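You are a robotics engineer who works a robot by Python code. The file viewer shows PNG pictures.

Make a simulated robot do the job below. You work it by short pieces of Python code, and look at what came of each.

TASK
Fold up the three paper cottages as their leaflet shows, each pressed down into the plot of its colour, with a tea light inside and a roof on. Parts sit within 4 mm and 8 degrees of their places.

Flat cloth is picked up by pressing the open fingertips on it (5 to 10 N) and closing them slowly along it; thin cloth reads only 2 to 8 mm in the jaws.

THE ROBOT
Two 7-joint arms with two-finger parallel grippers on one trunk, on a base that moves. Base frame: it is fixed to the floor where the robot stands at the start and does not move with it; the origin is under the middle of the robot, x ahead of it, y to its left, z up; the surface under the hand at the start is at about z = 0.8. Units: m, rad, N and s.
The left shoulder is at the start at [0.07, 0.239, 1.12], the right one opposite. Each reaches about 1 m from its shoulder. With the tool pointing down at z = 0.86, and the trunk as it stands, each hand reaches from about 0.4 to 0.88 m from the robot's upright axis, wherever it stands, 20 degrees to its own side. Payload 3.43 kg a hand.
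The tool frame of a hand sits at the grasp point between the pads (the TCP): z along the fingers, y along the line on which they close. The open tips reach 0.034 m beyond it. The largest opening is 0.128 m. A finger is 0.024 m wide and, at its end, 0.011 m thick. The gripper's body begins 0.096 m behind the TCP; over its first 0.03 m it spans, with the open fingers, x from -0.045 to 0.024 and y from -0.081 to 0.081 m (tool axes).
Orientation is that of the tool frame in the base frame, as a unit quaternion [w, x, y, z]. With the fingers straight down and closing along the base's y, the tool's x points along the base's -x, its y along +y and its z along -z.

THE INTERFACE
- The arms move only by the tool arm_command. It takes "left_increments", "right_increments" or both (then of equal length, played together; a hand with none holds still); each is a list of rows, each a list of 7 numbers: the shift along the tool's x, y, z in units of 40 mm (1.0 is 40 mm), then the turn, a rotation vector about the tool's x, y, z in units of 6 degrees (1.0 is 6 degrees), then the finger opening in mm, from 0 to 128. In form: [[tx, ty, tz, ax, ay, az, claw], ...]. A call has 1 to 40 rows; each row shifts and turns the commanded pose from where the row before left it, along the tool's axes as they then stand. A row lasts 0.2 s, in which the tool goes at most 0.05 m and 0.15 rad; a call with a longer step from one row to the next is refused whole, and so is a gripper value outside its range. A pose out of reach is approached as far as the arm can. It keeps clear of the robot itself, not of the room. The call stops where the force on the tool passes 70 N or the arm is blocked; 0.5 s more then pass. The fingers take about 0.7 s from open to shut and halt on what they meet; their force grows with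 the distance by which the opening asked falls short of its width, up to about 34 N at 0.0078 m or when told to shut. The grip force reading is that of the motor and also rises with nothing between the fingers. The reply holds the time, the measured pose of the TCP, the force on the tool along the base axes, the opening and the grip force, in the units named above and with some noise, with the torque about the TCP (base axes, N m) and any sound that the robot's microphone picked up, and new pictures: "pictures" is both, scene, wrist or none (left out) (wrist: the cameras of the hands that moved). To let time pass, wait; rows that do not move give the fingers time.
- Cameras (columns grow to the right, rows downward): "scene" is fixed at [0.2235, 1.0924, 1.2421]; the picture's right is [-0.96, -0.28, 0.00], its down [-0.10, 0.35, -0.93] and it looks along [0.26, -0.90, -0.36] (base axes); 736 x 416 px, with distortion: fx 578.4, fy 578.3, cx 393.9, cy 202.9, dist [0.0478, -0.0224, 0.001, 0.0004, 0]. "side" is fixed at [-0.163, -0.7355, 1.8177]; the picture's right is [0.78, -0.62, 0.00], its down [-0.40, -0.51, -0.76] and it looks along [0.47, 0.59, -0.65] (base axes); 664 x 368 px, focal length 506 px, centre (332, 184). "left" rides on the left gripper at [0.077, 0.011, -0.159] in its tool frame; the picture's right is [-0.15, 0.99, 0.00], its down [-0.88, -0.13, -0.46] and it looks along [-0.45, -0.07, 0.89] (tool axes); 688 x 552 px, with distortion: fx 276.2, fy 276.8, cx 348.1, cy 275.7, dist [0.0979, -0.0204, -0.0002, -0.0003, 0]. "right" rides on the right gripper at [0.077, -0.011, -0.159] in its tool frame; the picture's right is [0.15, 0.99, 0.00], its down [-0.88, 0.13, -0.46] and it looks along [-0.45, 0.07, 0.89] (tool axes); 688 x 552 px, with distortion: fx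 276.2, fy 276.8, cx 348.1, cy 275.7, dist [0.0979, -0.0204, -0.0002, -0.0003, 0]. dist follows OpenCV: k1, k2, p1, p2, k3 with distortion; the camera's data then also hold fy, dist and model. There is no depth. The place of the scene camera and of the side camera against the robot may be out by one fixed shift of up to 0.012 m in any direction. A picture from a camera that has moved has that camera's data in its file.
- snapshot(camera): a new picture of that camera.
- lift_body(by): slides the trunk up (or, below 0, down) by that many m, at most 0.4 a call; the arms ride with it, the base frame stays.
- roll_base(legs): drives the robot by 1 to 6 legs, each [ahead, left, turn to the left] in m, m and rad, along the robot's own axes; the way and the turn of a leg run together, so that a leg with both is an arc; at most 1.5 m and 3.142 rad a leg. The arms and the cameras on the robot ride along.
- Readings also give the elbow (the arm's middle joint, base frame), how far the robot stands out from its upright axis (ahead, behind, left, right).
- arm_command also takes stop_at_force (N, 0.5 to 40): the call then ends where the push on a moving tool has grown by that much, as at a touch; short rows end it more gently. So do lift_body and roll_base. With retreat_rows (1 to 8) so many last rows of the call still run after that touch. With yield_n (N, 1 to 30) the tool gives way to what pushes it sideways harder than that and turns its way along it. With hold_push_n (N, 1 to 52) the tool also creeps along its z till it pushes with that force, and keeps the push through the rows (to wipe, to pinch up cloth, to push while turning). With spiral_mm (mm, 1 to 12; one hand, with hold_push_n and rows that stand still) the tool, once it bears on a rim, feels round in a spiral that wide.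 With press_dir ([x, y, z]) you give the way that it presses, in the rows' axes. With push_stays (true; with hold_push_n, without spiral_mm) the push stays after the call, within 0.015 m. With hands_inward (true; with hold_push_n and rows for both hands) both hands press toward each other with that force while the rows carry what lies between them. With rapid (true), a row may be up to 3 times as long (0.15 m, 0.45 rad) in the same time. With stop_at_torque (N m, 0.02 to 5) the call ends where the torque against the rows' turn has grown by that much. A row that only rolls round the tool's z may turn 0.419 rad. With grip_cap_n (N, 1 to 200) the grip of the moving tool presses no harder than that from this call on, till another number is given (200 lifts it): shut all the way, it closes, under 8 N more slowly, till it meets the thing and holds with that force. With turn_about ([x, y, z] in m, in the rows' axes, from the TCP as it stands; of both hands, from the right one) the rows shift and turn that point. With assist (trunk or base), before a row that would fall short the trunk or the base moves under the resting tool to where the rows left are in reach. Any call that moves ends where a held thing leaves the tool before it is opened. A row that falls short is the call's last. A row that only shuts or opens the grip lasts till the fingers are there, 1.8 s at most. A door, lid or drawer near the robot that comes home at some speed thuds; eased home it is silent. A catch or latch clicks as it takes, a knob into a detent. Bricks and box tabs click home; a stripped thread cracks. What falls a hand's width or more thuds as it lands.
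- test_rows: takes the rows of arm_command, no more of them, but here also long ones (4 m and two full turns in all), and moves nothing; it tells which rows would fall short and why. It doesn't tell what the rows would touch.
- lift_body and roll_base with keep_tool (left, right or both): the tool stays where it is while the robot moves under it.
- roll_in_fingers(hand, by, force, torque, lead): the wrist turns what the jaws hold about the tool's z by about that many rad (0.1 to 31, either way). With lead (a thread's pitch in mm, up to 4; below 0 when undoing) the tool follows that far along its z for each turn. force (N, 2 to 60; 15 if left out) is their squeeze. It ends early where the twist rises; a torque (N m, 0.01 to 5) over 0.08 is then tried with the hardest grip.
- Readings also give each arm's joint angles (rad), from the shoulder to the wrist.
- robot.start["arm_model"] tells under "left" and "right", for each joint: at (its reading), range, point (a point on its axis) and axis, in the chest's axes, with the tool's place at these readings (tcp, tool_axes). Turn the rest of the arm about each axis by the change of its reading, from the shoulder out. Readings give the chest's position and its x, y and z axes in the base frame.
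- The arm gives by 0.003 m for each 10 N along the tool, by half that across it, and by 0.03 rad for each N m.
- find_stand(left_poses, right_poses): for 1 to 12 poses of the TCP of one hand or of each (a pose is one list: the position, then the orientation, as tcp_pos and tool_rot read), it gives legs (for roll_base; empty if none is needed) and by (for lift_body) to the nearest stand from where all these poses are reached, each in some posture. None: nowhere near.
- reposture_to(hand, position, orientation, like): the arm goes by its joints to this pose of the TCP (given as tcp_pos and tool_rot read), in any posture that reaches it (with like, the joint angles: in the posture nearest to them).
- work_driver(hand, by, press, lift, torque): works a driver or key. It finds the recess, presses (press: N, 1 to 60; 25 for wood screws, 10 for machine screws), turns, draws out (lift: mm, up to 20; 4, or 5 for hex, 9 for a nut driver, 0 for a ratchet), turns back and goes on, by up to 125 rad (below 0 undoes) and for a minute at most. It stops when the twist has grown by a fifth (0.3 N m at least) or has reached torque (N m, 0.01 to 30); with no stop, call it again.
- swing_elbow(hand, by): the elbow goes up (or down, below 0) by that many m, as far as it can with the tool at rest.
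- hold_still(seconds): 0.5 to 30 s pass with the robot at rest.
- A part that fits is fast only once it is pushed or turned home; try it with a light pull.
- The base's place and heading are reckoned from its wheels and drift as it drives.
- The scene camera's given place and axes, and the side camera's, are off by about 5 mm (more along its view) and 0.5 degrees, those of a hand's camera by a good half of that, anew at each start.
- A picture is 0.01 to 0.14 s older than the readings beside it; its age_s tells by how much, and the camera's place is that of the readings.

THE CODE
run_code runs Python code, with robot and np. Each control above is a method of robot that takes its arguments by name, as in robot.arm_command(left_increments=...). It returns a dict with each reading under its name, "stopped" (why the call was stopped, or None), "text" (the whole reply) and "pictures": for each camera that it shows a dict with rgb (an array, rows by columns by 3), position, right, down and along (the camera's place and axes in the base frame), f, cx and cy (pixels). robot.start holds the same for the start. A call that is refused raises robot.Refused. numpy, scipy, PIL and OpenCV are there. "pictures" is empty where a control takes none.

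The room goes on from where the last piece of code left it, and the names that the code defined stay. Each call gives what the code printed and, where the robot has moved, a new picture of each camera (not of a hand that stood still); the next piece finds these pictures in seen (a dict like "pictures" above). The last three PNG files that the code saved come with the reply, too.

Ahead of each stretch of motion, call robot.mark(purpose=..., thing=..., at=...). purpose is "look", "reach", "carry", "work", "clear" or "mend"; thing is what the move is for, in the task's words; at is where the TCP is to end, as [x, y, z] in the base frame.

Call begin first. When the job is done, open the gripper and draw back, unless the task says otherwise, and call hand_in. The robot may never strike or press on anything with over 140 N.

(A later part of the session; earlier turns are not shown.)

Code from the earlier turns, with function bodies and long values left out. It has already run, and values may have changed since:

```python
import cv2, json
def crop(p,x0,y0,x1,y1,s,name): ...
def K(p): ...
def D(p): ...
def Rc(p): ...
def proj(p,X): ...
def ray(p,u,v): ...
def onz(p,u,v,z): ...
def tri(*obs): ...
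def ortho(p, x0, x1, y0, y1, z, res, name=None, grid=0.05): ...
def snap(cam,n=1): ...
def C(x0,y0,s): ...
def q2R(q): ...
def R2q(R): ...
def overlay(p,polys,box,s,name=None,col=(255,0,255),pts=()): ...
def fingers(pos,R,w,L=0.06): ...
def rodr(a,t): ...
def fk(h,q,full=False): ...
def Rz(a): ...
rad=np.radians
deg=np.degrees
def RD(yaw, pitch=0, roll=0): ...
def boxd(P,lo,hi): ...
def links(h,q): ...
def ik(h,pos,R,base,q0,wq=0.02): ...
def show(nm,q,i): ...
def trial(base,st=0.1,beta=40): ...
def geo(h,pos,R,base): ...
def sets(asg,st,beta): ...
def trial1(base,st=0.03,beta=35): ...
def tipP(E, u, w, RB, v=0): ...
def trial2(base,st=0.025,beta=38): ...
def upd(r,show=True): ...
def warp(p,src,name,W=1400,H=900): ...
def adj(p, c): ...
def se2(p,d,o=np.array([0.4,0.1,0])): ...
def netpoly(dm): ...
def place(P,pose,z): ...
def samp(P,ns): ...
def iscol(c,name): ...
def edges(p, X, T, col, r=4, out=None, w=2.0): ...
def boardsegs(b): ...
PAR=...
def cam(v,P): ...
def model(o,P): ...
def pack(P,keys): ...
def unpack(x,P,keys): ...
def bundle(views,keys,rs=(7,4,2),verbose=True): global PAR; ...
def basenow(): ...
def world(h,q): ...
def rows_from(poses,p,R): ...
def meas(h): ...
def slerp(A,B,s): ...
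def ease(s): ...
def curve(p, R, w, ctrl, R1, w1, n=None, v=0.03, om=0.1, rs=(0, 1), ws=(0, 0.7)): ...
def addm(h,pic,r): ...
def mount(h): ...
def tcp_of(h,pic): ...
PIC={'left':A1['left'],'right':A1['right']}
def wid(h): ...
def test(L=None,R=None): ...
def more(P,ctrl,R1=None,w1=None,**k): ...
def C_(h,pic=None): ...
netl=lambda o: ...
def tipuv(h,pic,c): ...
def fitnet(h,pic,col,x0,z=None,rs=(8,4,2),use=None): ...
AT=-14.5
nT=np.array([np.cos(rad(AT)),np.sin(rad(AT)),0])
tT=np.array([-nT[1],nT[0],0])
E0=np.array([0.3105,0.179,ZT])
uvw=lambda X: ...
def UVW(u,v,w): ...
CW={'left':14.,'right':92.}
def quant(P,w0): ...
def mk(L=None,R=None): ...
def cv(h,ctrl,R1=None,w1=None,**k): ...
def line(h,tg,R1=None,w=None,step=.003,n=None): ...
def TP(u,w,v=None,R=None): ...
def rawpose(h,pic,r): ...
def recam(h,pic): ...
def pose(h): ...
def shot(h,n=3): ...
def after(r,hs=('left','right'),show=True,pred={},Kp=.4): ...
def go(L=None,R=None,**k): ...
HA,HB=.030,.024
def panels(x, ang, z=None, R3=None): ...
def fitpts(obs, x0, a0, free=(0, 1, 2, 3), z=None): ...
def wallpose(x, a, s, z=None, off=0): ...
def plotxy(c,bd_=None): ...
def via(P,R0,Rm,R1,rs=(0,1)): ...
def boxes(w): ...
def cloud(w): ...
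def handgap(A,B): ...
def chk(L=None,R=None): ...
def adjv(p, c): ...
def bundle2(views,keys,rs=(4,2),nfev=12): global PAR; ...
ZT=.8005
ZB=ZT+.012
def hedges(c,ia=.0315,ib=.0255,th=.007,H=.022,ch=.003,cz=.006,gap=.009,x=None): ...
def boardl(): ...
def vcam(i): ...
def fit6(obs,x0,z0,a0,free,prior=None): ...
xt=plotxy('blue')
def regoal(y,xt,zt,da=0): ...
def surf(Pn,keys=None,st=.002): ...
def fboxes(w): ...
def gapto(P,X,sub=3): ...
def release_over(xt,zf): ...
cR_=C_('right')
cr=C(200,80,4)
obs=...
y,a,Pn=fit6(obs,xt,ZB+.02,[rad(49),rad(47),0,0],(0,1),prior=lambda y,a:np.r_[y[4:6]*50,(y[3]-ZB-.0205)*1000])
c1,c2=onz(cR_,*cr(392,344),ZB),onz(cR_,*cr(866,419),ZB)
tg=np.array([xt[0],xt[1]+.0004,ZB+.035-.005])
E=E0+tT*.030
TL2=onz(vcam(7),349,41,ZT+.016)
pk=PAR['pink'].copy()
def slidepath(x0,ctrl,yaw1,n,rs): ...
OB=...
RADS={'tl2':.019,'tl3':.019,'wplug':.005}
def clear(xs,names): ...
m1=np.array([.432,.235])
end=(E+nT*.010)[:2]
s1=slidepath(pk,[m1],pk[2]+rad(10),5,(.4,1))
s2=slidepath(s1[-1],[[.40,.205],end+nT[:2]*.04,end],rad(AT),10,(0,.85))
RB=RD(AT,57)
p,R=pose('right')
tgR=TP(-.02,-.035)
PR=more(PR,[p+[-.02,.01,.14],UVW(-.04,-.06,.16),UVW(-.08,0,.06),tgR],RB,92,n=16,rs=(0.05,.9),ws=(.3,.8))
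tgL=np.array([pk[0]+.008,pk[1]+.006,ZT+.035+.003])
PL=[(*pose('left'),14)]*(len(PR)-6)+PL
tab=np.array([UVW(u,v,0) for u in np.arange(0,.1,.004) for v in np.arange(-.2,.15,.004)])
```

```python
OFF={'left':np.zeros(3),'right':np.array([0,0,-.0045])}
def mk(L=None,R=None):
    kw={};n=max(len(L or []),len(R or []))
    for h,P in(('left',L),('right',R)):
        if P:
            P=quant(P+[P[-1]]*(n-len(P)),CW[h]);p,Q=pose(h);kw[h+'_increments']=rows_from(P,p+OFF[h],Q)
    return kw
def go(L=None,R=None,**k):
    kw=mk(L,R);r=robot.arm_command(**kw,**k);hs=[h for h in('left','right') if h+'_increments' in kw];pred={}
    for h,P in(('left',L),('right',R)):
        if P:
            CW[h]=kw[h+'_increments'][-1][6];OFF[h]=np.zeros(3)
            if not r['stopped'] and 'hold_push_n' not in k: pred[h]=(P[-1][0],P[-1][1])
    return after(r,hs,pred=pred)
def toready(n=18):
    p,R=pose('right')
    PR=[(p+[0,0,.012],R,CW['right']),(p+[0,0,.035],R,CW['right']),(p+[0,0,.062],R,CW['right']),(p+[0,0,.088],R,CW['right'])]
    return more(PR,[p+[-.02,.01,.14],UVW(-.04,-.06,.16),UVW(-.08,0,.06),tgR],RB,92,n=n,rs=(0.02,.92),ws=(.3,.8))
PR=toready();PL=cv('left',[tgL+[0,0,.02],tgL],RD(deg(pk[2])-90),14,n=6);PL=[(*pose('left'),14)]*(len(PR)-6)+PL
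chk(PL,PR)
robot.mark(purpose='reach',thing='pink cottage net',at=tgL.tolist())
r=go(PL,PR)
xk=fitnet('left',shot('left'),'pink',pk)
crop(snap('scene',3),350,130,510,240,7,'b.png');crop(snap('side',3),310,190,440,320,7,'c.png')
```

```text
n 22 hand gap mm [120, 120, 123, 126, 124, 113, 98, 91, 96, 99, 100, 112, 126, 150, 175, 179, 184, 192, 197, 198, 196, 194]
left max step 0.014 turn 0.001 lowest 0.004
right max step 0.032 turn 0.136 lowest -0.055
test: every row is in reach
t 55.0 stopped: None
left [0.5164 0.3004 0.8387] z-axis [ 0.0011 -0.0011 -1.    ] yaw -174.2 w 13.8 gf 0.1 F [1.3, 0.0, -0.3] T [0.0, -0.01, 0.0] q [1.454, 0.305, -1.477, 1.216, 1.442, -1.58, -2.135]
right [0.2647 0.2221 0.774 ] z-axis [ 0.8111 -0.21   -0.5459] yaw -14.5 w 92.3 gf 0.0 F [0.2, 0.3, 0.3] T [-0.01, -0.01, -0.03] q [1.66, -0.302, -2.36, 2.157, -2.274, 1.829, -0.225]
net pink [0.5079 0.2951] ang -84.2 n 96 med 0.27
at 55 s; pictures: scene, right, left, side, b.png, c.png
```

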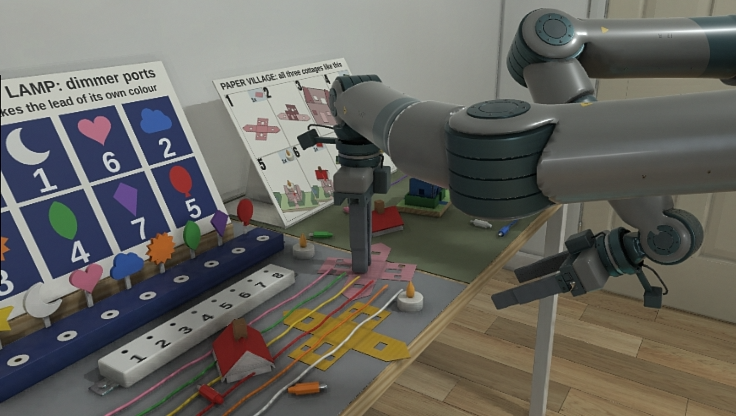

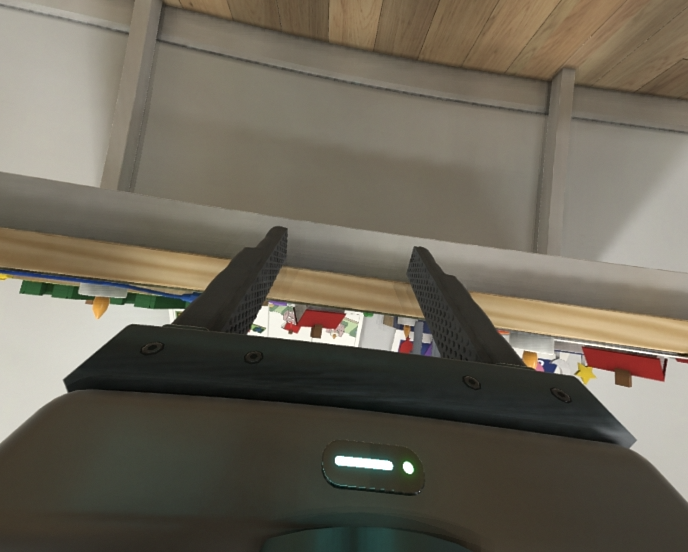

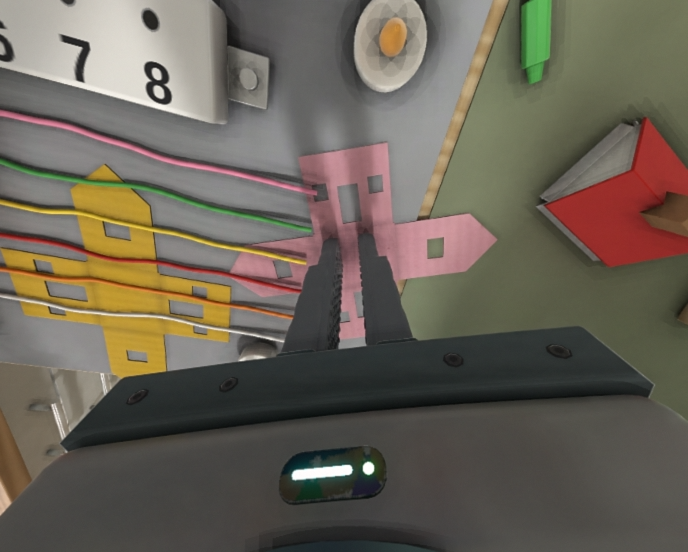

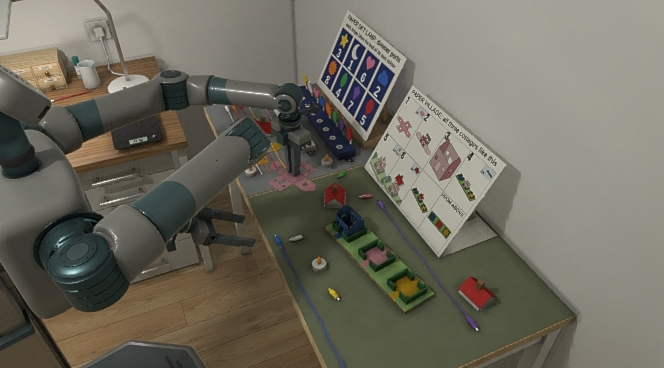

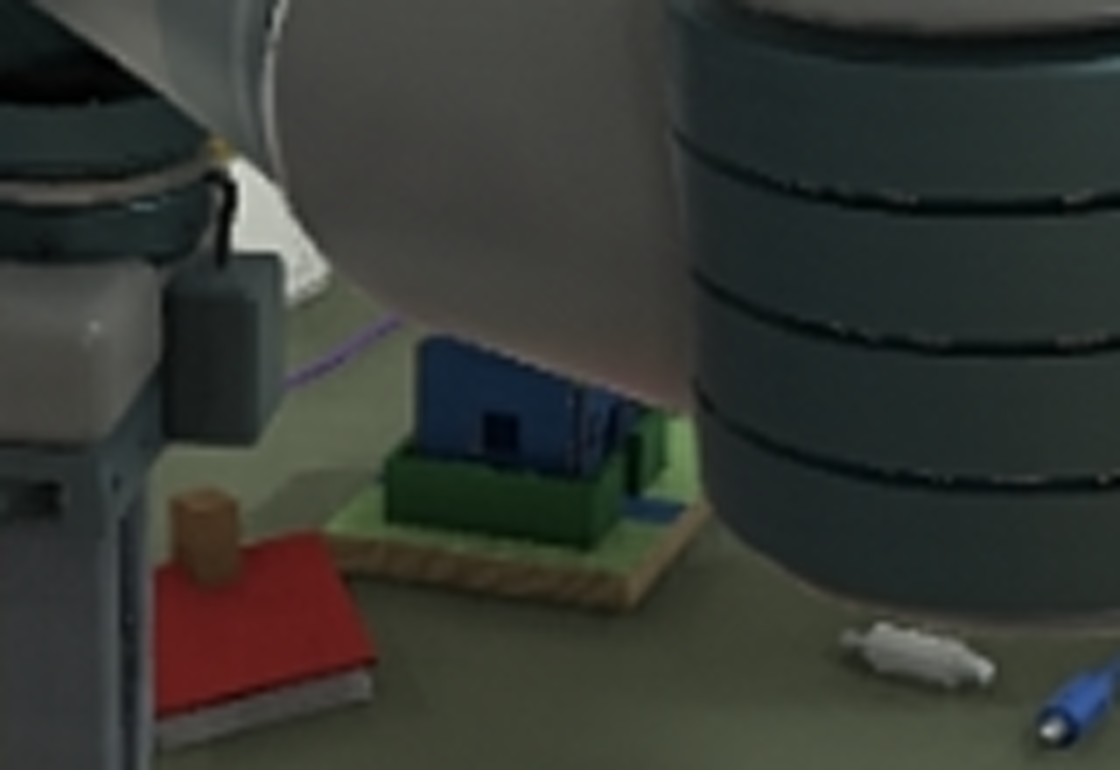

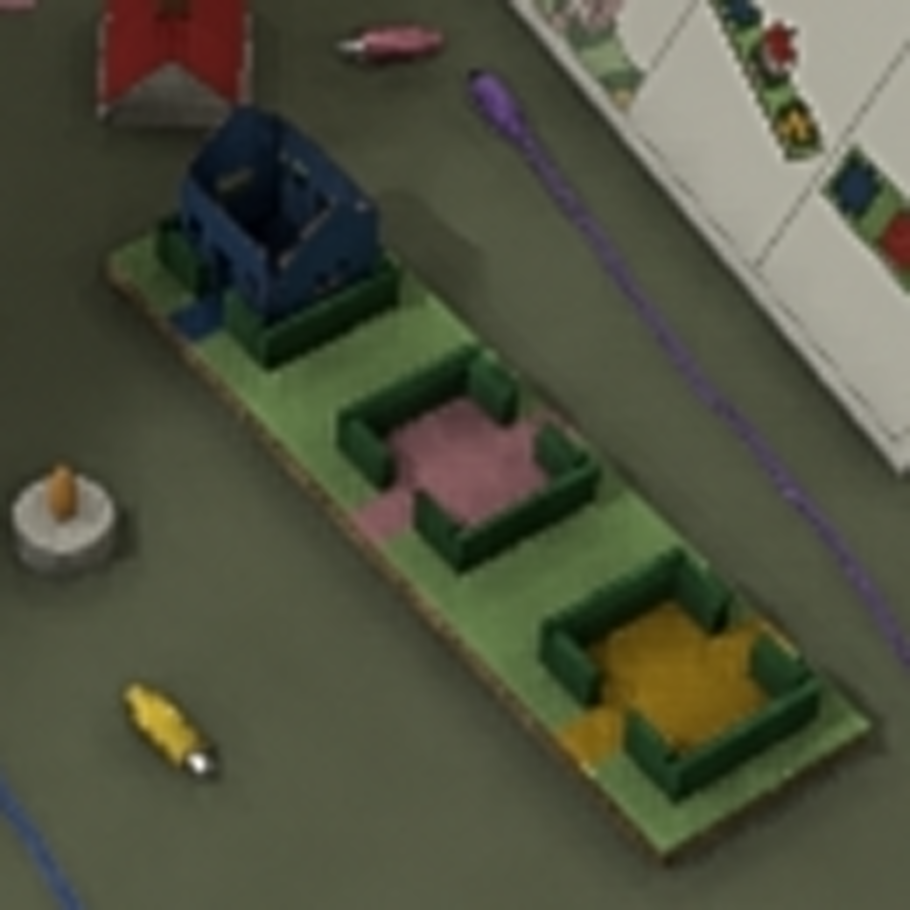

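```python
p,R=pose('left');rel=Rz(xk[2]).T@(p-np.r_[xk[:2],p[2]]);print('finger in net frame',rel)
def follow(xs,rel0,rel1,z,yaw_off):
    n=len(xs);return [(np.r_[x[:2],z]+Rz(x[2])@(rel0+(rel1-rel0)*(i+1)/n),RD(deg(x[2])+yaw_off),14) for i,x in enumerate(xs)]
s1=slidepath(xk,[m1],xk[2]+rad(10),5,(.4,1))
P=[(p,R,14)]*4+follow(s1,rel,rel*0.3,p[2],-90)
robot.mark(purpose='work',thing='slide the pink cottage net to the table edge',at=P[-1][0].tolist())
r=go(L=P,hold_push_n=3,push_stays=True)
xk1=fitnet('left',shot('left'),'pink',s1[-1],rs=(30,20,12,8,4,2))
p,R=pose('left');print('finger in net frame',Rz(xk1[2]).T@(p-np.r_[xk1[:2],p[2]]),'wanted',s1[-1])
overlay(C_('left'),[place(netpoly(PAR['dm']),xk1,ZT)],(120,60,560,360),3,'a.png')
```

```text
finger in net frame [-0.0044  0.0089  0.    ]
t 57.5 stopped: None
left [0.435  0.2357 0.8352] z-axis [-0.001  -0.0012 -1.    ] yaw -164.0 w 13.8 gf 0.1 F [-0.1, 0.3, -0.7] T [-0.01, 0.02, 0.02] q [1.419, 0.286, -1.464, 1.496, 1.417, -1.621, -1.667]
  (right [0.2647 0.2221 0.7741] F [0.1, 0.1, 0.1] )
net pink [0.4291 0.2463] ang -73.4 n 16 med 0.31
finger in net frame [0.0118 0.0027 0.    ] wanted [ 0.432   0.235  -1.2947]
at 58 s; pictures: scene, left, side, a.png
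```

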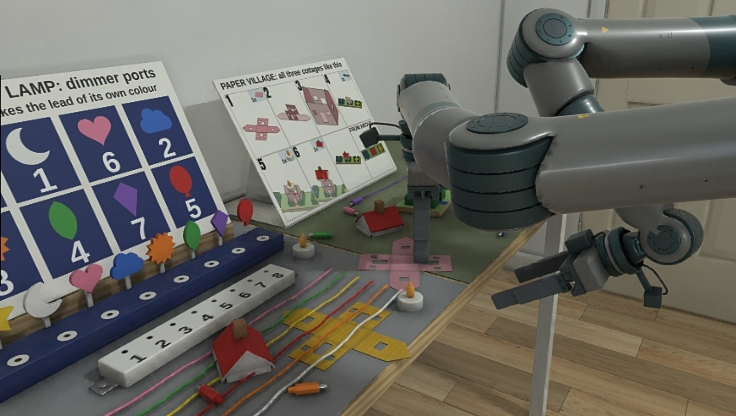

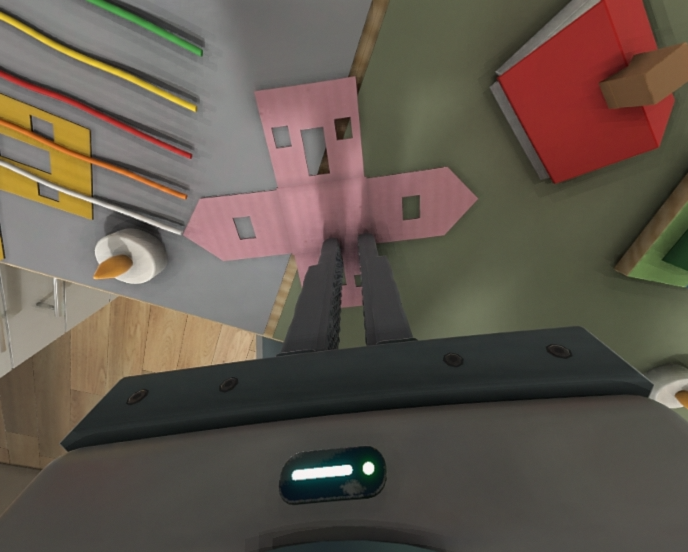

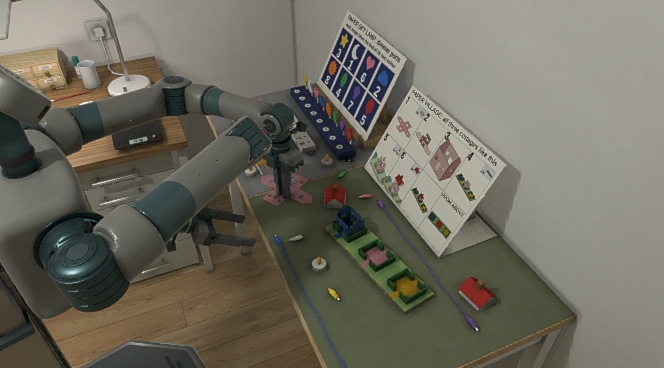

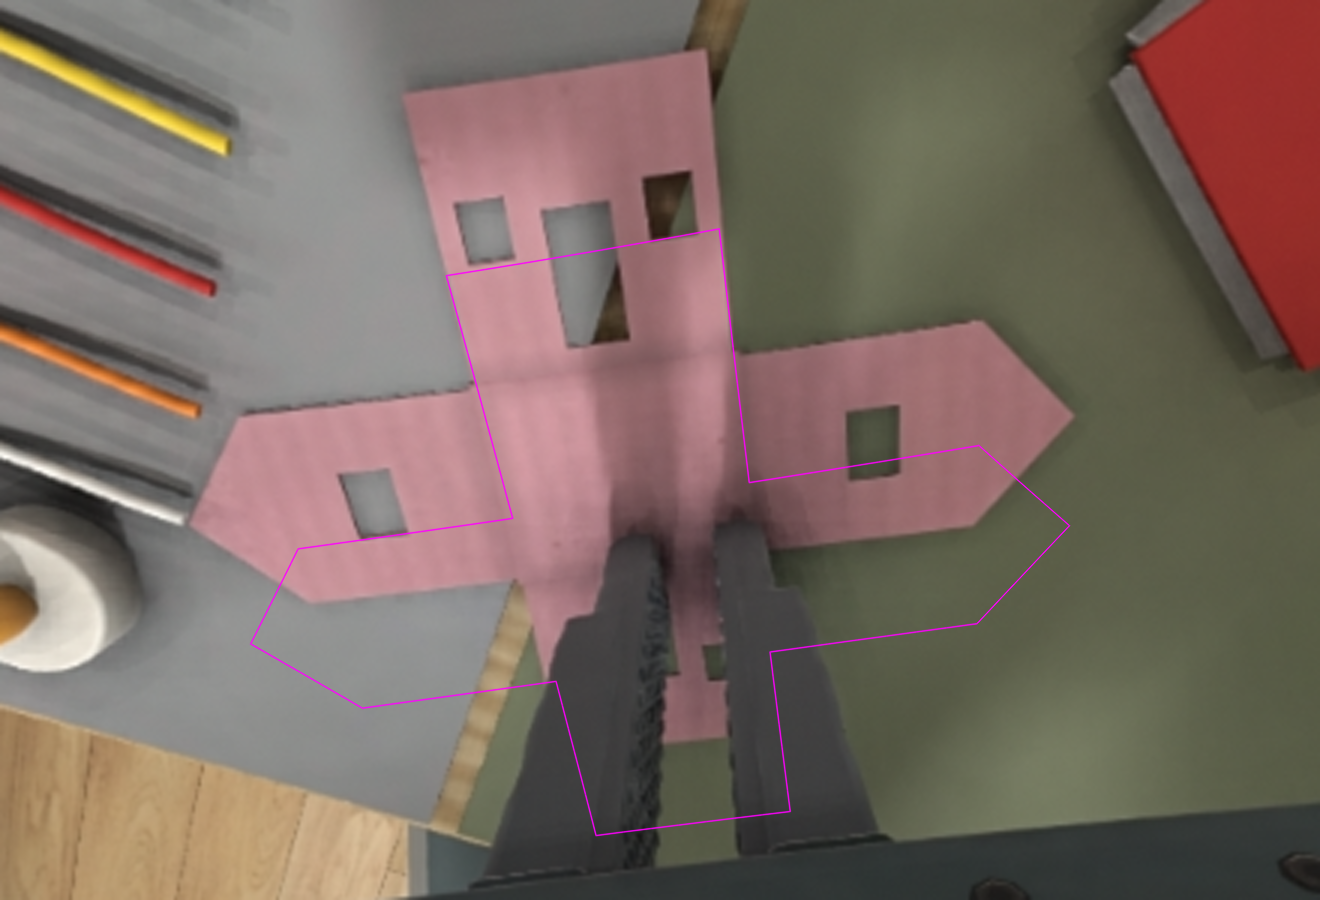

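```python
def findnet(h,col,x0,rng=.045,da=25):
    # coarse search by colour overlap, then edge fit
    p=C_(h);m=iscol(p['rgb'].astype(float),col).astype(np.float32)
    Pl=netpoly(PAR['dm']).astype(np.float32)*1000
    G=np.array([[x,y] for x in np.arange(-112,113,5.) for y in np.arange(-85,86,5.)]);d=np.array([cv2.pointPolygonTest(Pl,(float(a),float(b)),True) for a,b in G])
    G=G[d>-10]/1000;wgt=np.where(d[d>-10]>0,1.,-1.);best=(-1e9,None)
    for a in rad(np.arange(-da,da+1,2.5)):
        for dx in np.arange(-rng,rng+1e-6,.004):
            for dy in np.arange(-rng,rng+1e-6,.004):
                x=np.array(x0)+[dx,dy,a];uv=np.round(proj(p,place(G,x,ZT))).astype(int)
                ok=(uv[:,0]>=0)&(uv[:,0]<m.shape[1])&(uv[:,1]>=0)&(uv[:,1]<m.shape[0]);s=(m[uv[ok,1],uv[ok,0]]*wgt[ok]).sum()
                if s>best[0]:best=(s,x)
    return fitnet(h,PIC[h],col,best[1],rs=(6,3,2))
xk1=findnet('left','pink',s1[-1])
p,R=pose('left');print('finger in net frame',Rz(xk1[2]).T@(p-np.r_[xk1[:2],p[2]]),'net moved',xk1-xk)
print(r['text'])
```

```text
net pink [0.4568 0.2556] ang -75.2 n 105 med 0.31
finger in net frame [ 0.0136 -0.0262  0.    ] net moved [-0.0511 -0.0396  0.1573]
t: 57.5
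left_tcp_pos: [0.4347, 0.2357, 0.8358]
left_tool_rot: [0.0, 0.99, 0.14, 0.0]
left_ft_force: [-0.1, 0.3, -0.7]
left_still pressing with: 3
left_torque: [-0.01, 0.02, 0.02]
left_width: 0.0138
left_finger_force: 0.1
left_joint angles: [1.419, 0.286, -1.464, 1.496, 1.417, -1.621, -1.667]
left_elbow: [0.2768, 0.537, 1.0651]
right_tcp_pos: [0.2652, 0.221, 0.7733]
right_tool_rot: [0.471, 0.111, 0.873, -0.06]
right_ft_force: [0.1, 0.1, 0.1]
right_torque: [0.01, 0.03, -0.02]
right_width: 0.0923
right_finger_force: 0.2
right_joint angles: [1.66, -0.302, -2.36, 2.157, -2.274, 1.829, -0.225]
right_elbow: [0.2639, 0.1197, 1.1344]
left joints allow a turn about the tool's z of: [1.222, -4.712]
trunk travel left (down, up): [-0.6, 0.34]
robot x, y, heading: [-0.2077, 0.2078, 0.003]
stands out: [0.741, 0.299, 0.402, 0.313]
chest position: [-0.2022, 0.2079, 1.1224]
chest axes: [[1.0, 0.0025, -0.0043], [-0.0025, 1.0, -0.0009], [0.0043, 0.0009, 1.0]]
at 58 s; pictures: none, as the robot has not moved
```

```python
OB['tl2']=np.array([TL2[:2]])
end=(E+nT*.008)[:2]
s2=slidepath(xk1,[[.415,.205],end+nT[:2]*.045,end],rad(AT),13,(.12,.88));clear(s2,['tl2','roof1','yel','wplug','bplug'])
p,R=pose('left');tg=np.r_[xk1[:2]+[.002,.001],ZT+.0345];Rk=RD(deg(xk1[2])-90)
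robot.mark(purpose='mend',thing='pink cottage floor',at=tg.tolist())
r=go(L=curve(p,R,14,[p+[0,0,.01],tg+[0,0,.012],tg+[0,0,.001]],Rk,14,n=4))
r=go(L=[(*pose('left'),14)]*4,hold_push_n=8,push_stays=True)
```

```text
tl2 [ 20  25  34  52  69  87  85  87  94 100 102 102 103]
roof1 [35 35 33 29 28 30 36 45 57 70 82 90 95]
yel [ 61  68  81 100 113 121 129 134 143 149 150 151 152]
wplug [123 114 107  97  82  68  57  50  46  45  45  46  48]
bplug [119 110  98  84  72  60  48  37  29  23  21  21  21]
t 58.8 stopped: None
left [0.4587 0.257  0.8366] z-axis [ 0.0011 -0.0008 -1.    ] yaw -165.2 w 13.8 gf 0.1 F [-0.5, 0.3, -0.2] T [0.0, 0.01, 0.02] q [1.424, 0.304, -1.459, 1.433, 1.415, -1.614, -1.768]
  (right [0.2647 0.2221 0.7741] F [-0.9, -1.2, 0.0] )
t 59.8 stopped: None
left [0.4591 0.2587 0.8352] z-axis [ 0.002   0.0001 -1.    ] yaw -165.2 w 13.8 gf 0.0 F [-2.0, 1.6, 9.7] T [0.08, 0.09, -0.01] q [1.421, 0.302, -1.459, 1.424, 1.414, -1.614, -1.775]
  (right [0.2646 0.2222 0.7741] F [0.5, 0.0, 0.8] )
at 60 s; pictures: scene, left, side
```

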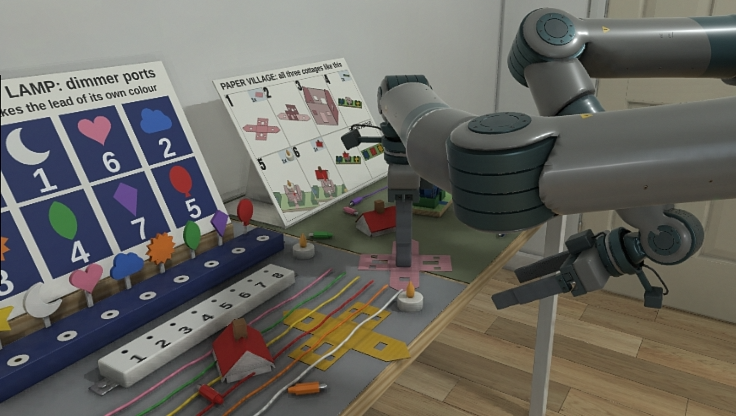

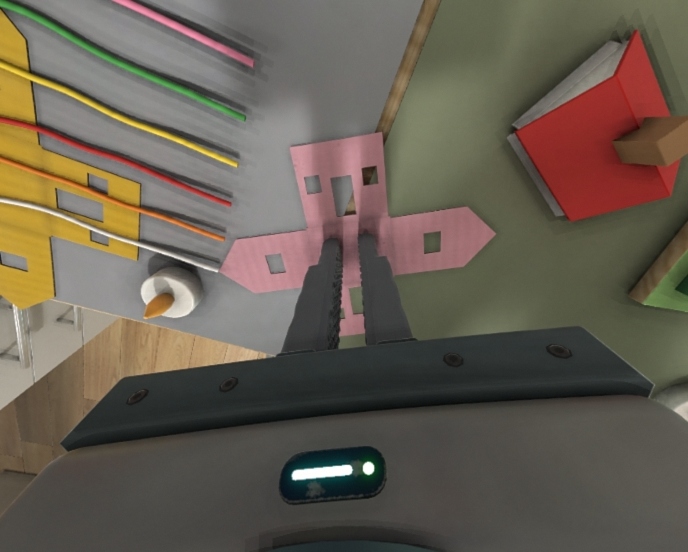

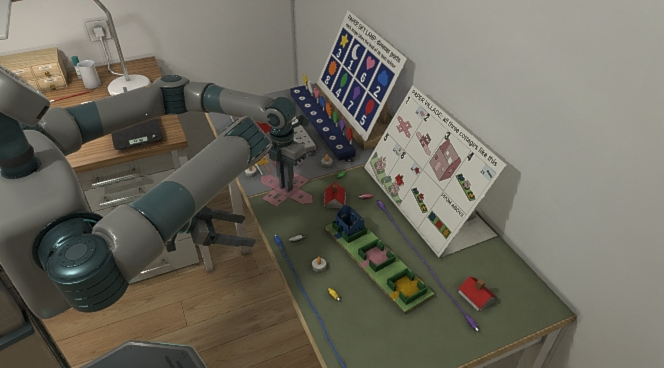

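```python
xk1=fitnet('left',shot('left'),'pink',xk1);p,R=pose('left');rel=Rz(xk1[2]).T@(p-np.r_[xk1[:2],p[2]]);print(rel)
s2=slidepath(xk1,[[.415,.205],end+nT[:2]*.045,end],rad(AT),14,(.12,.88))
P=follow(s2,rel,rel,p[2],-90)
chk(L=P)
robot.mark(purpose='work',thing='slide the pink cottage net to the table edge',at=P[-1][0].tolist())
r=go(L=P,hold_push_n=8,push_stays=True)
shot('left');xk2=findnet('left','pink',s2[-1])
p,R=pose('left');print('finger in net frame',Rz(xk2[2]).T@(p-np.r_[xk2[:2],p[2]]),'net uvw',uvw(np.r_[xk2[:2],ZT]))
```

```text
net pink [0.457  0.2568] ang -75.2 n 100 med 0.26
[-0.0012  0.0025  0.    ]
n 14 hand gap mm [127, 123, 116, 107, 98, 89, 80, 73, 64, 56, 51, 48, 45, 43]
left max step 0.014 turn 0.131 lowest 0.001
test: every row is in reach
t 63.3 stopped: None
left [0.3251 0.2071 0.8353] z-axis [ 0.0049 -0.0007 -1.    ] yaw -104.7 w 13.0 gf 0.1 F [3.5, -0.8, 8.4] T [-0.01, -0.1, 0.01] q [1.321, 0.288, -1.391, 1.845, 1.358, -1.735, -0.314]
  (right [0.2646 0.2221 0.7741] F [-0.1, -0.5, 0.0] )
net pink [0.3548 0.2187] ang -36.6 n 105 med 0.35
finger in net frame [-0.0169 -0.0271  0.    ] net uvw [0.033  0.0195 0.    ]
at 63 s; pictures: scene, left, side
```

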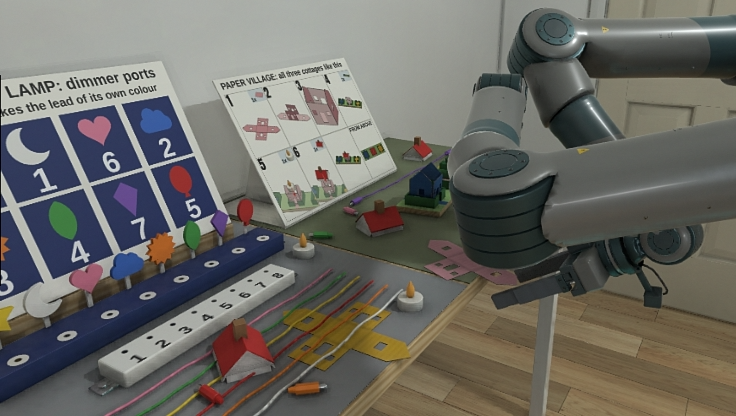

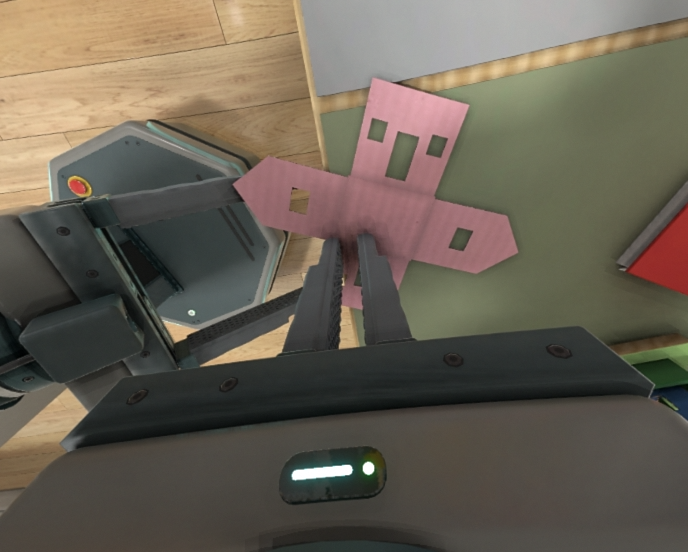

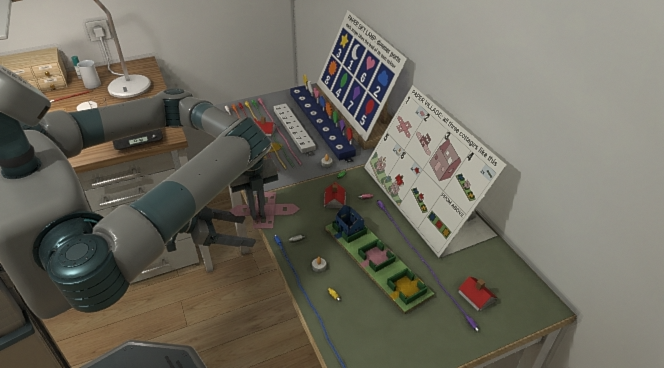

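```python
c=uvw(np.r_[xk2[:2],ZT]);goal=np.array([.009,.002]);d=goal-c[:2];trav=d/.68;fin=goal+[.004,0];sta=fin-trav
dy=(AT-deg(xk2[2]))/.68;print(sta,fin,dy)
p,R=pose('left');OFF['left']=np.array([0,0,0.])
tg=UVW(*sta,.0355);R0=RD(AT-dy-90)
P=curve(p,R,14,[p+[0,0,.012],tg+[0,0,.014],tg],R0,22,n=6,rs=(.1,.95),ws=(.2,.6))
robot.mark(purpose='mend',thing='pink cottage floor',at=tg.tolist())
r=go(L=P)
p,R=pose('left');t2=UVW(*fin,0);t2[2]=p[2]
P=[(p,R,22)]*4+curve(p,R,22,[t2],RD(AT-90),22,n=7,rs=(0,.9))
robot.mark(purpose='work',thing='slide the pink cottage net to the table edge',at=t2.tolist())
r=go(L=P,hold_push_n=7,push_stays=True)
shot('left');xk3=findnet('left','pink',np.r_[UVW(*goal,0)[:2],rad(AT)],.024,15)
p,R=pose('left');print('finger in net frame',Rz(xk3[2]).T@(p-np.r_[xk3[:2],p[2]]),'net uvw',uvw(np.r_[xk3[:2],ZT]))
```

```text
[0.0482 0.0278] [0.013 0.002] 32.54968335600286
t 65.0 stopped: None
left [0.3711 0.2238 0.8354] z-axis [-0.0037 -0.0013 -1.    ] yaw -137.0 w 21.3 gf 0.0 F [-2.4, 1.1, 5.5] T [-0.02, -0.04, 0.02] q [1.36, 0.307, -1.412, 1.707, 1.388, -1.688, -1.019]
  (right [0.2645 0.2221 0.7741] F [0.8, 0.8, -0.8] )
t 67.7 stopped: None
left [0.3322 0.2079 0.835 ] z-axis [ 0.0011 -0.0014 -1.    ] yaw -104.6 w 21.5 gf 1.0 F [2.3, 1.1, 7.5] T [0.06, -0.12, 0.02] q [1.314, 0.283, -1.377, 1.815, 1.354, -1.744, -0.337]
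  (right [0.2646 0.2221 0.7741] F [-0.5, 0.6, -0.1] )
net pink [0.326  0.1988] ang -14.4 n 100 med 0.22
finger in net frame [0.0037 0.0103 0.    ] net uvw [ 0.0101 -0.007   0.    ]
at 68 s; pictures: scene, left, side
```

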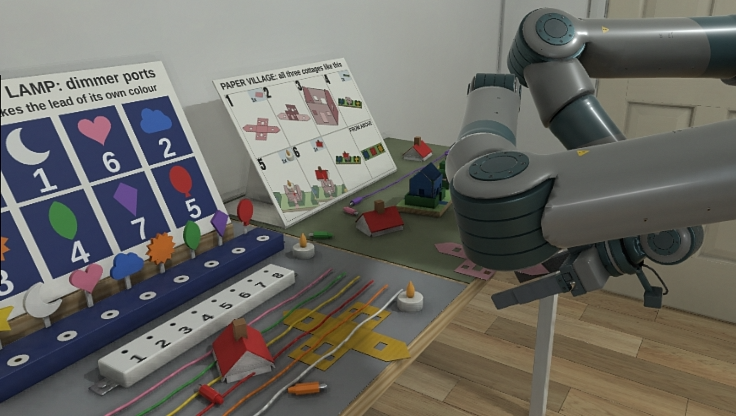

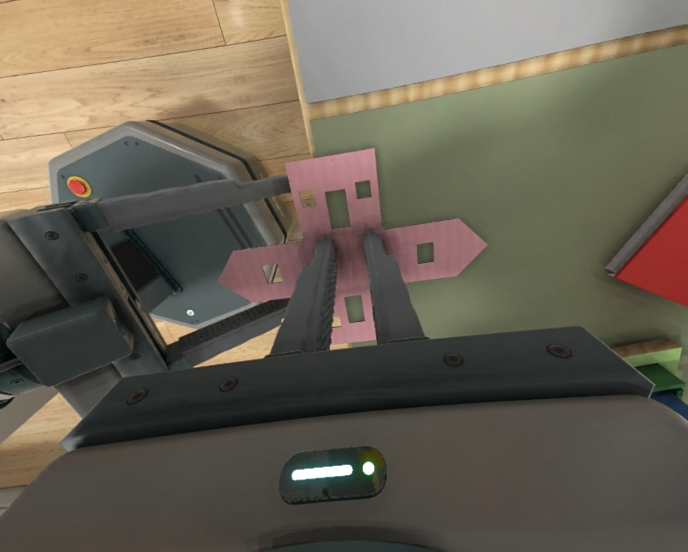

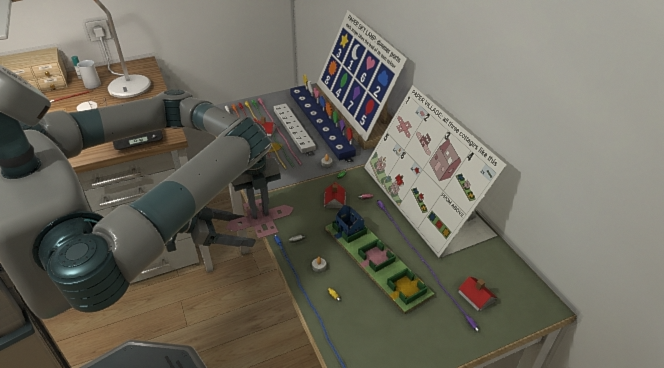

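```python
c=uvw(np.r_[xk3[:2],ZT]);v0=c[1];RB=RD(deg(xk3[2]),57)
p,R=pose('left');OFF['left']=np.array([0,0,-.001]);tg=np.r_[xk3[:2],ZT+.0362]+nT*.007
PL=curve(p,R,22,[p+[0,0,.009],tg+[0,0,.009],tg],RD(deg(xk3[2])-90),1,n=5,ws=(.15,.6))
PR=cv('right',[TP(-.008,-.028),TP(-.006,-.016)],RB,92,n=5)
chk(PL,PR)
robot.mark(purpose='reach',thing='pink cottage floor and long walls',at=PR[-1][0].tolist())
r=go(PL,PR)
r=go(L=[(*pose('left'),1)]*3,hold_push_n=6,push_stays=True)
xk3=fitnet('left',shot('left'),'pink',xk3);print(uvw(np.r_[xk3[:2],ZT]),uvw(pose('left')[0]),uvw(pose('right')[0]+pose('right')[1]@[-.012,0,.034]))
overlay(C_('left'),[[E0-tT*.1,E0+tT*.2]]+[place(netpoly(PAR['dm']),xk3,ZT+.0005)]+fingers(*pose('right'),.092,.04),(180,100,540,360),4,'a.png')
overlay(C_('right',shot('right')),[place(netpoly(PAR['dm']),xk3,ZT+.0005)]+fingers(*pose('right'),.092,.04),(200,200,500,370),5,'b.png')
```

```text
n 5 hand gap mm [42, 43, 44, 40, 38]
left max step 0.005 turn 0.001 lowest 0.002
right max step 0.007 turn 0.001 lowest -0.053
test: every row is in reach
t 69.0 stopped: None
left [0.3327 0.1967 0.8362] z-axis [-0.0008 -0.001  -1.    ] yaw -104.4 w 0.1 gf 25.2 F [-0.8, -0.1, -0.8] T [-0.02, 0.0, -0.02] q [1.316, 0.258, -1.377, 1.801, 1.354, -1.745, -0.326]
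right [0.2767 0.2112 0.7931] z-axis [ 0.8117 -0.2068 -0.5463] yaw -14.3 w 92.3 gf 0.1 F [-0.3, 0.1, 0.9] T [-0.02, -0.03, -0.04] q [1.714, -0.262, -2.347, 2.196, -2.279, 1.805, -0.25]
t 69.8 stopped: None
left [0.332  0.1955 0.8349] z-axis [ 0.0022 -0.0036 -1.    ] yaw -104.6 w 0.1 gf 24.5 F [0.2, -0.3, 7.6] T [0.01, 0.0, 0.0] q [1.314, 0.258, -1.379, 1.799, 1.351, -1.744, -0.328]
  (right [0.2767 0.2112 0.7932] F [-0.3, -1.1, 0.1] )
net pink [0.3255 0.1966] ang -15.1 n 105 med 0.25
[ 0.0102 -0.0092  0.    ] [ 0.0167 -0.0086  0.0344] [-0.0058 -0.0072 -0.0158]
at 70 s; pictures: scene, right, left, side, a.png, b.png
```

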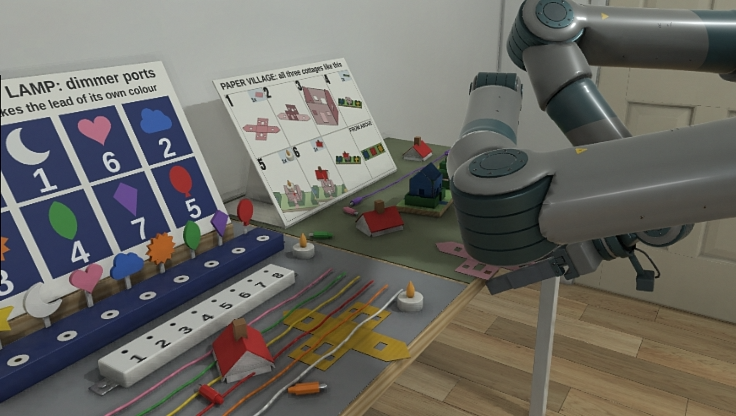

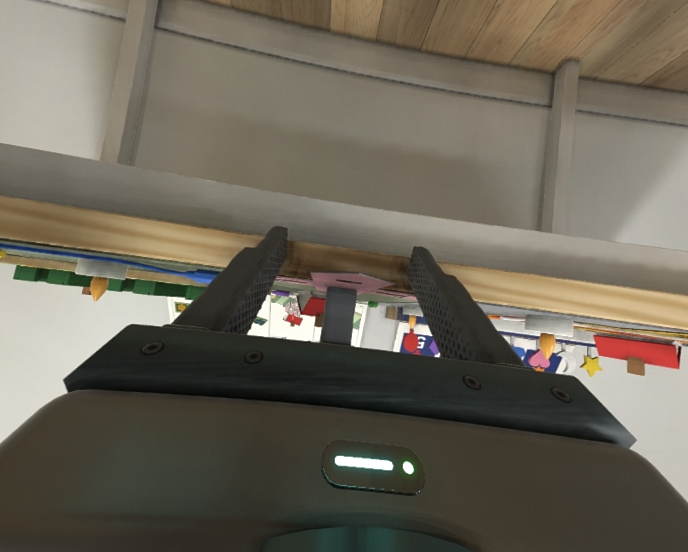

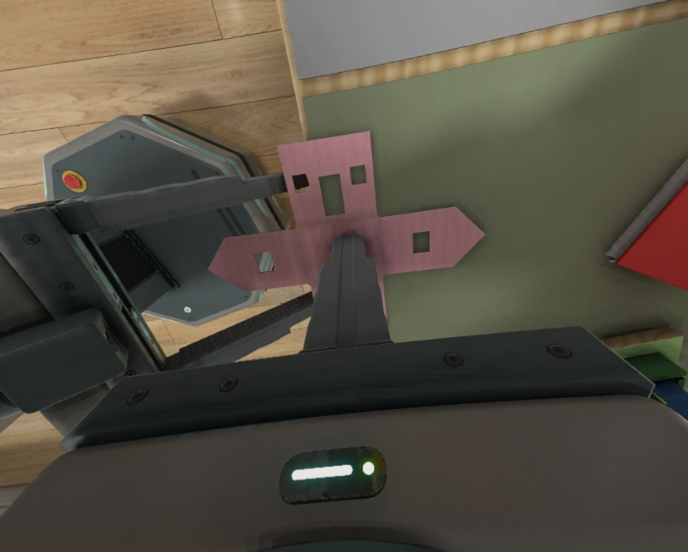

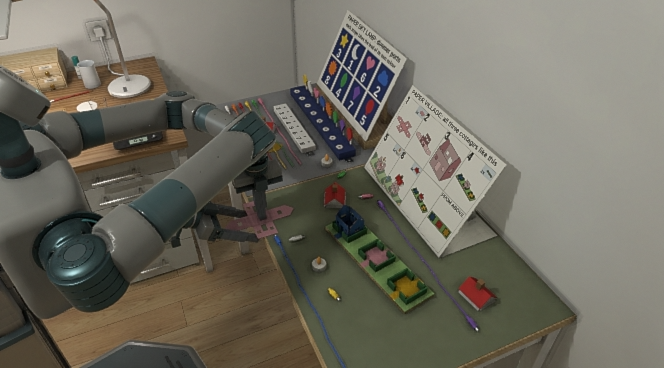

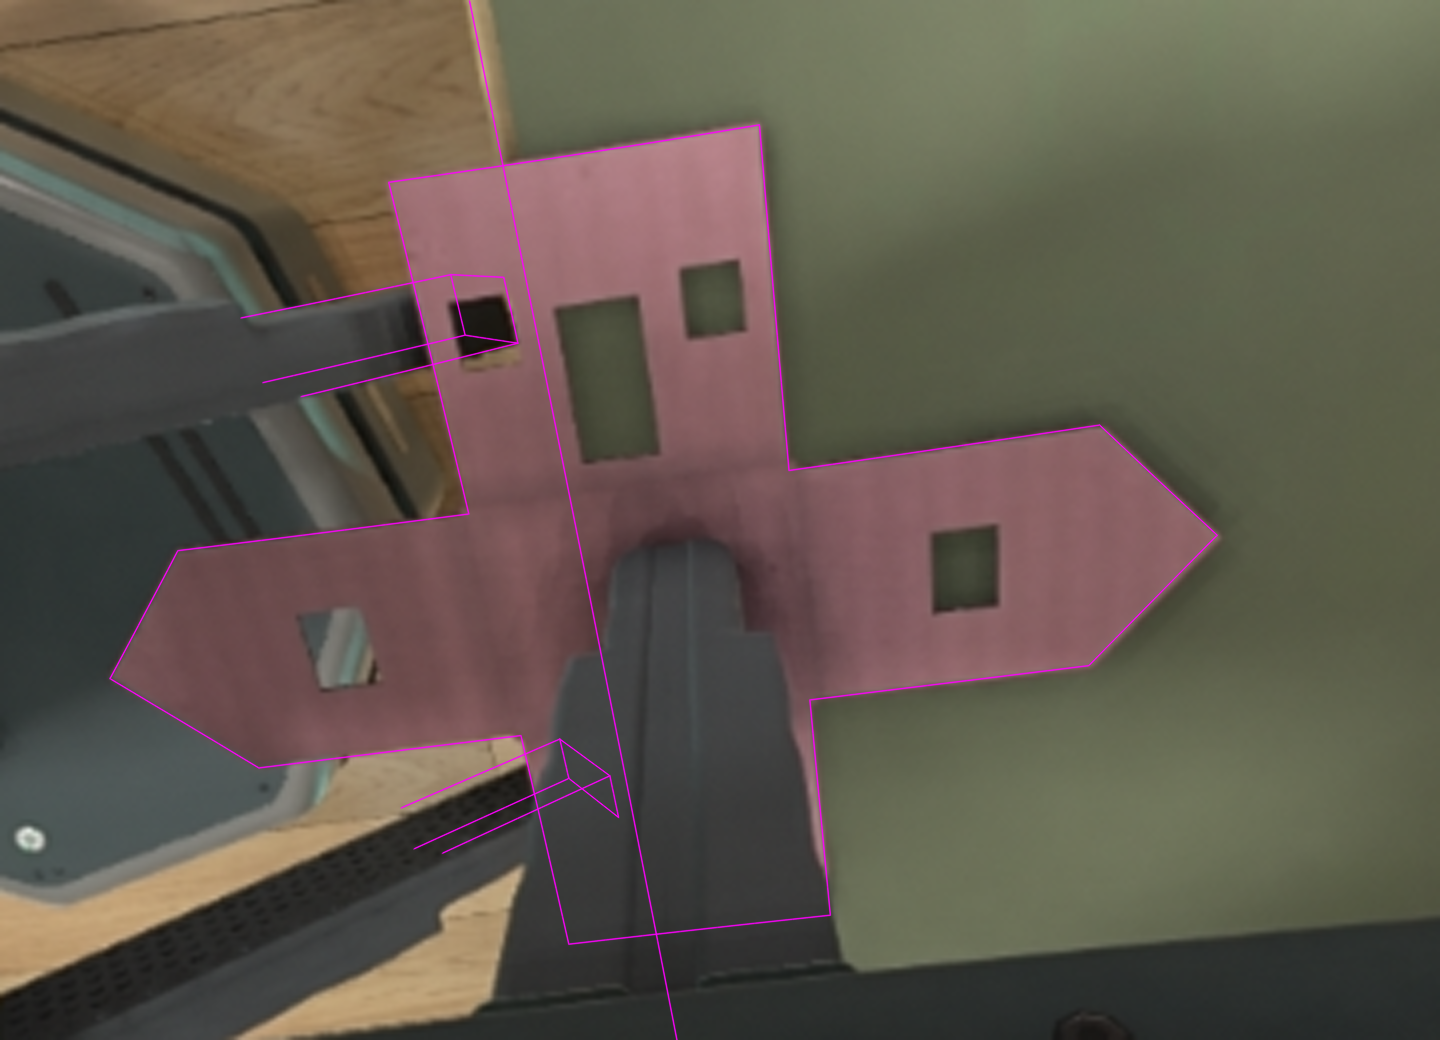

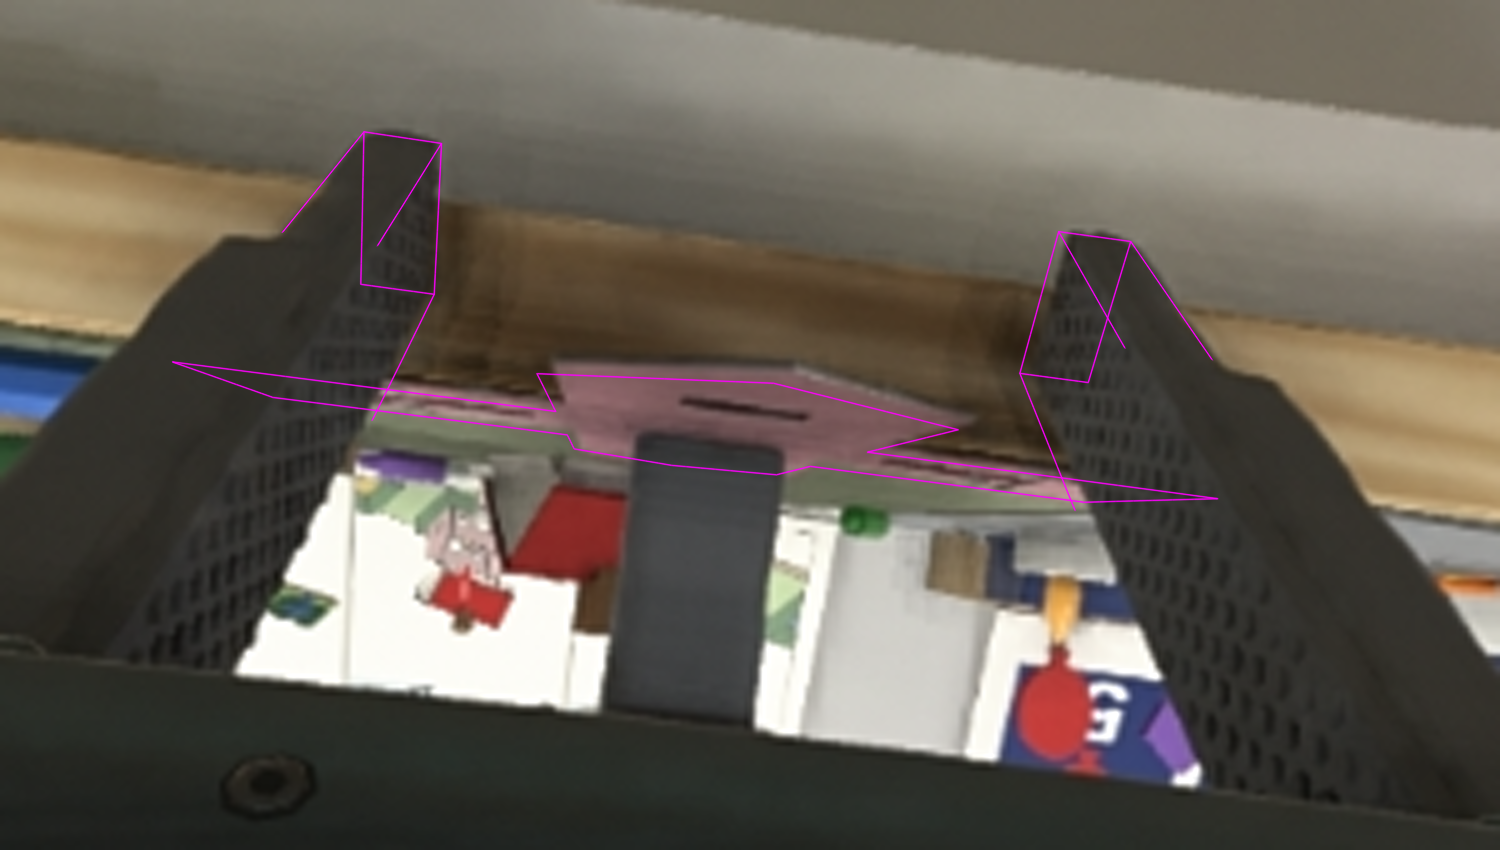

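```python
def longstroke(u=-.006): return [(TP(u,w),RB,o) for w,o in((-.010,92),(-.003,92),(.004,92),(.011,88),(.018,82),(.025,74),(.032,65),(.038,56),(.042,48),(.044,43),(.044,43))]
def dip(uc):
    # uc: the near gable's crease
    pts=[(uc+.010,.042,62),(uc-.002,.036,74),(uc-.012,.022,74),(uc-.019,.003,74),(uc-.025,-.016,74),(uc-.029,-.031,66),(uc-.031,-.037,56)]
    return [(TP(u,w),RB,o) for u,w,o in pts]
def gablestroke(uc,top=103):
    P=[(TP(uc-.031,-.037),RB,30),(TP(uc-.032,-.035),RB,4),(TP(uc-.034,-.026),RB,4),(TP(uc-.036,-.013),RB,4)]
    for th in(0,20,40,58,74,87,97,top): P.append((TP(uc-.0007-.037*np.cos(rad(th)),.037*np.sin(rad(th))),RB,4))
    return P
uc=uvw(np.r_[xk3[:2],ZT])[0]-HA
P=longstroke()+dip(uc);chk(R=P+gablestroke(uc))
print(gapto(dip(uc),surf(panels(xk3,[.82,.82,0,0]),['G-'])))
robot.mark(purpose='work',thing='fold up the pink cottage long walls',at=longstroke()[-1][0].tolist())
r=go(R=longstroke(),grip_cap_n=10)
crop(shot('left'),200,100,520,360,4,'a.png');crop(PIC['right'],220,170,480,370,5,'b.png')
```

```text
n 30 hand gap mm [33, 32, 32, 30, 27, 23, 19, 14, 11, 9, 9, 18, 30, 37, 43, 50, 59, 62, 60, 60, 57, 54, 54, 52, 46, 37, 28, 19, 13, 9]
right max step 0.020 turn 0.004 lowest -0.057
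test: every row is in reach
[22.3, 19.7, 12.6, 12.4, 12.5, 12.1, 17.4]
t 72.6 stopped: None
  (left [0.3321 0.1955 0.8349] F [1.7, -0.5, 5.6] )
right [0.2763 0.2113 0.8531] z-axis [ 0.812  -0.2096 -0.5448] yaw -14.5 w 62.1 gf 0.8 F [-0.2, -0.2, 0.4] T [0.0, -0.01, -0.01] q [1.831, -0.223, -2.231, 2.271, -2.183, 1.819, -0.288]
at 73 s; pictures: scene, right, side, a.png, b.png
```

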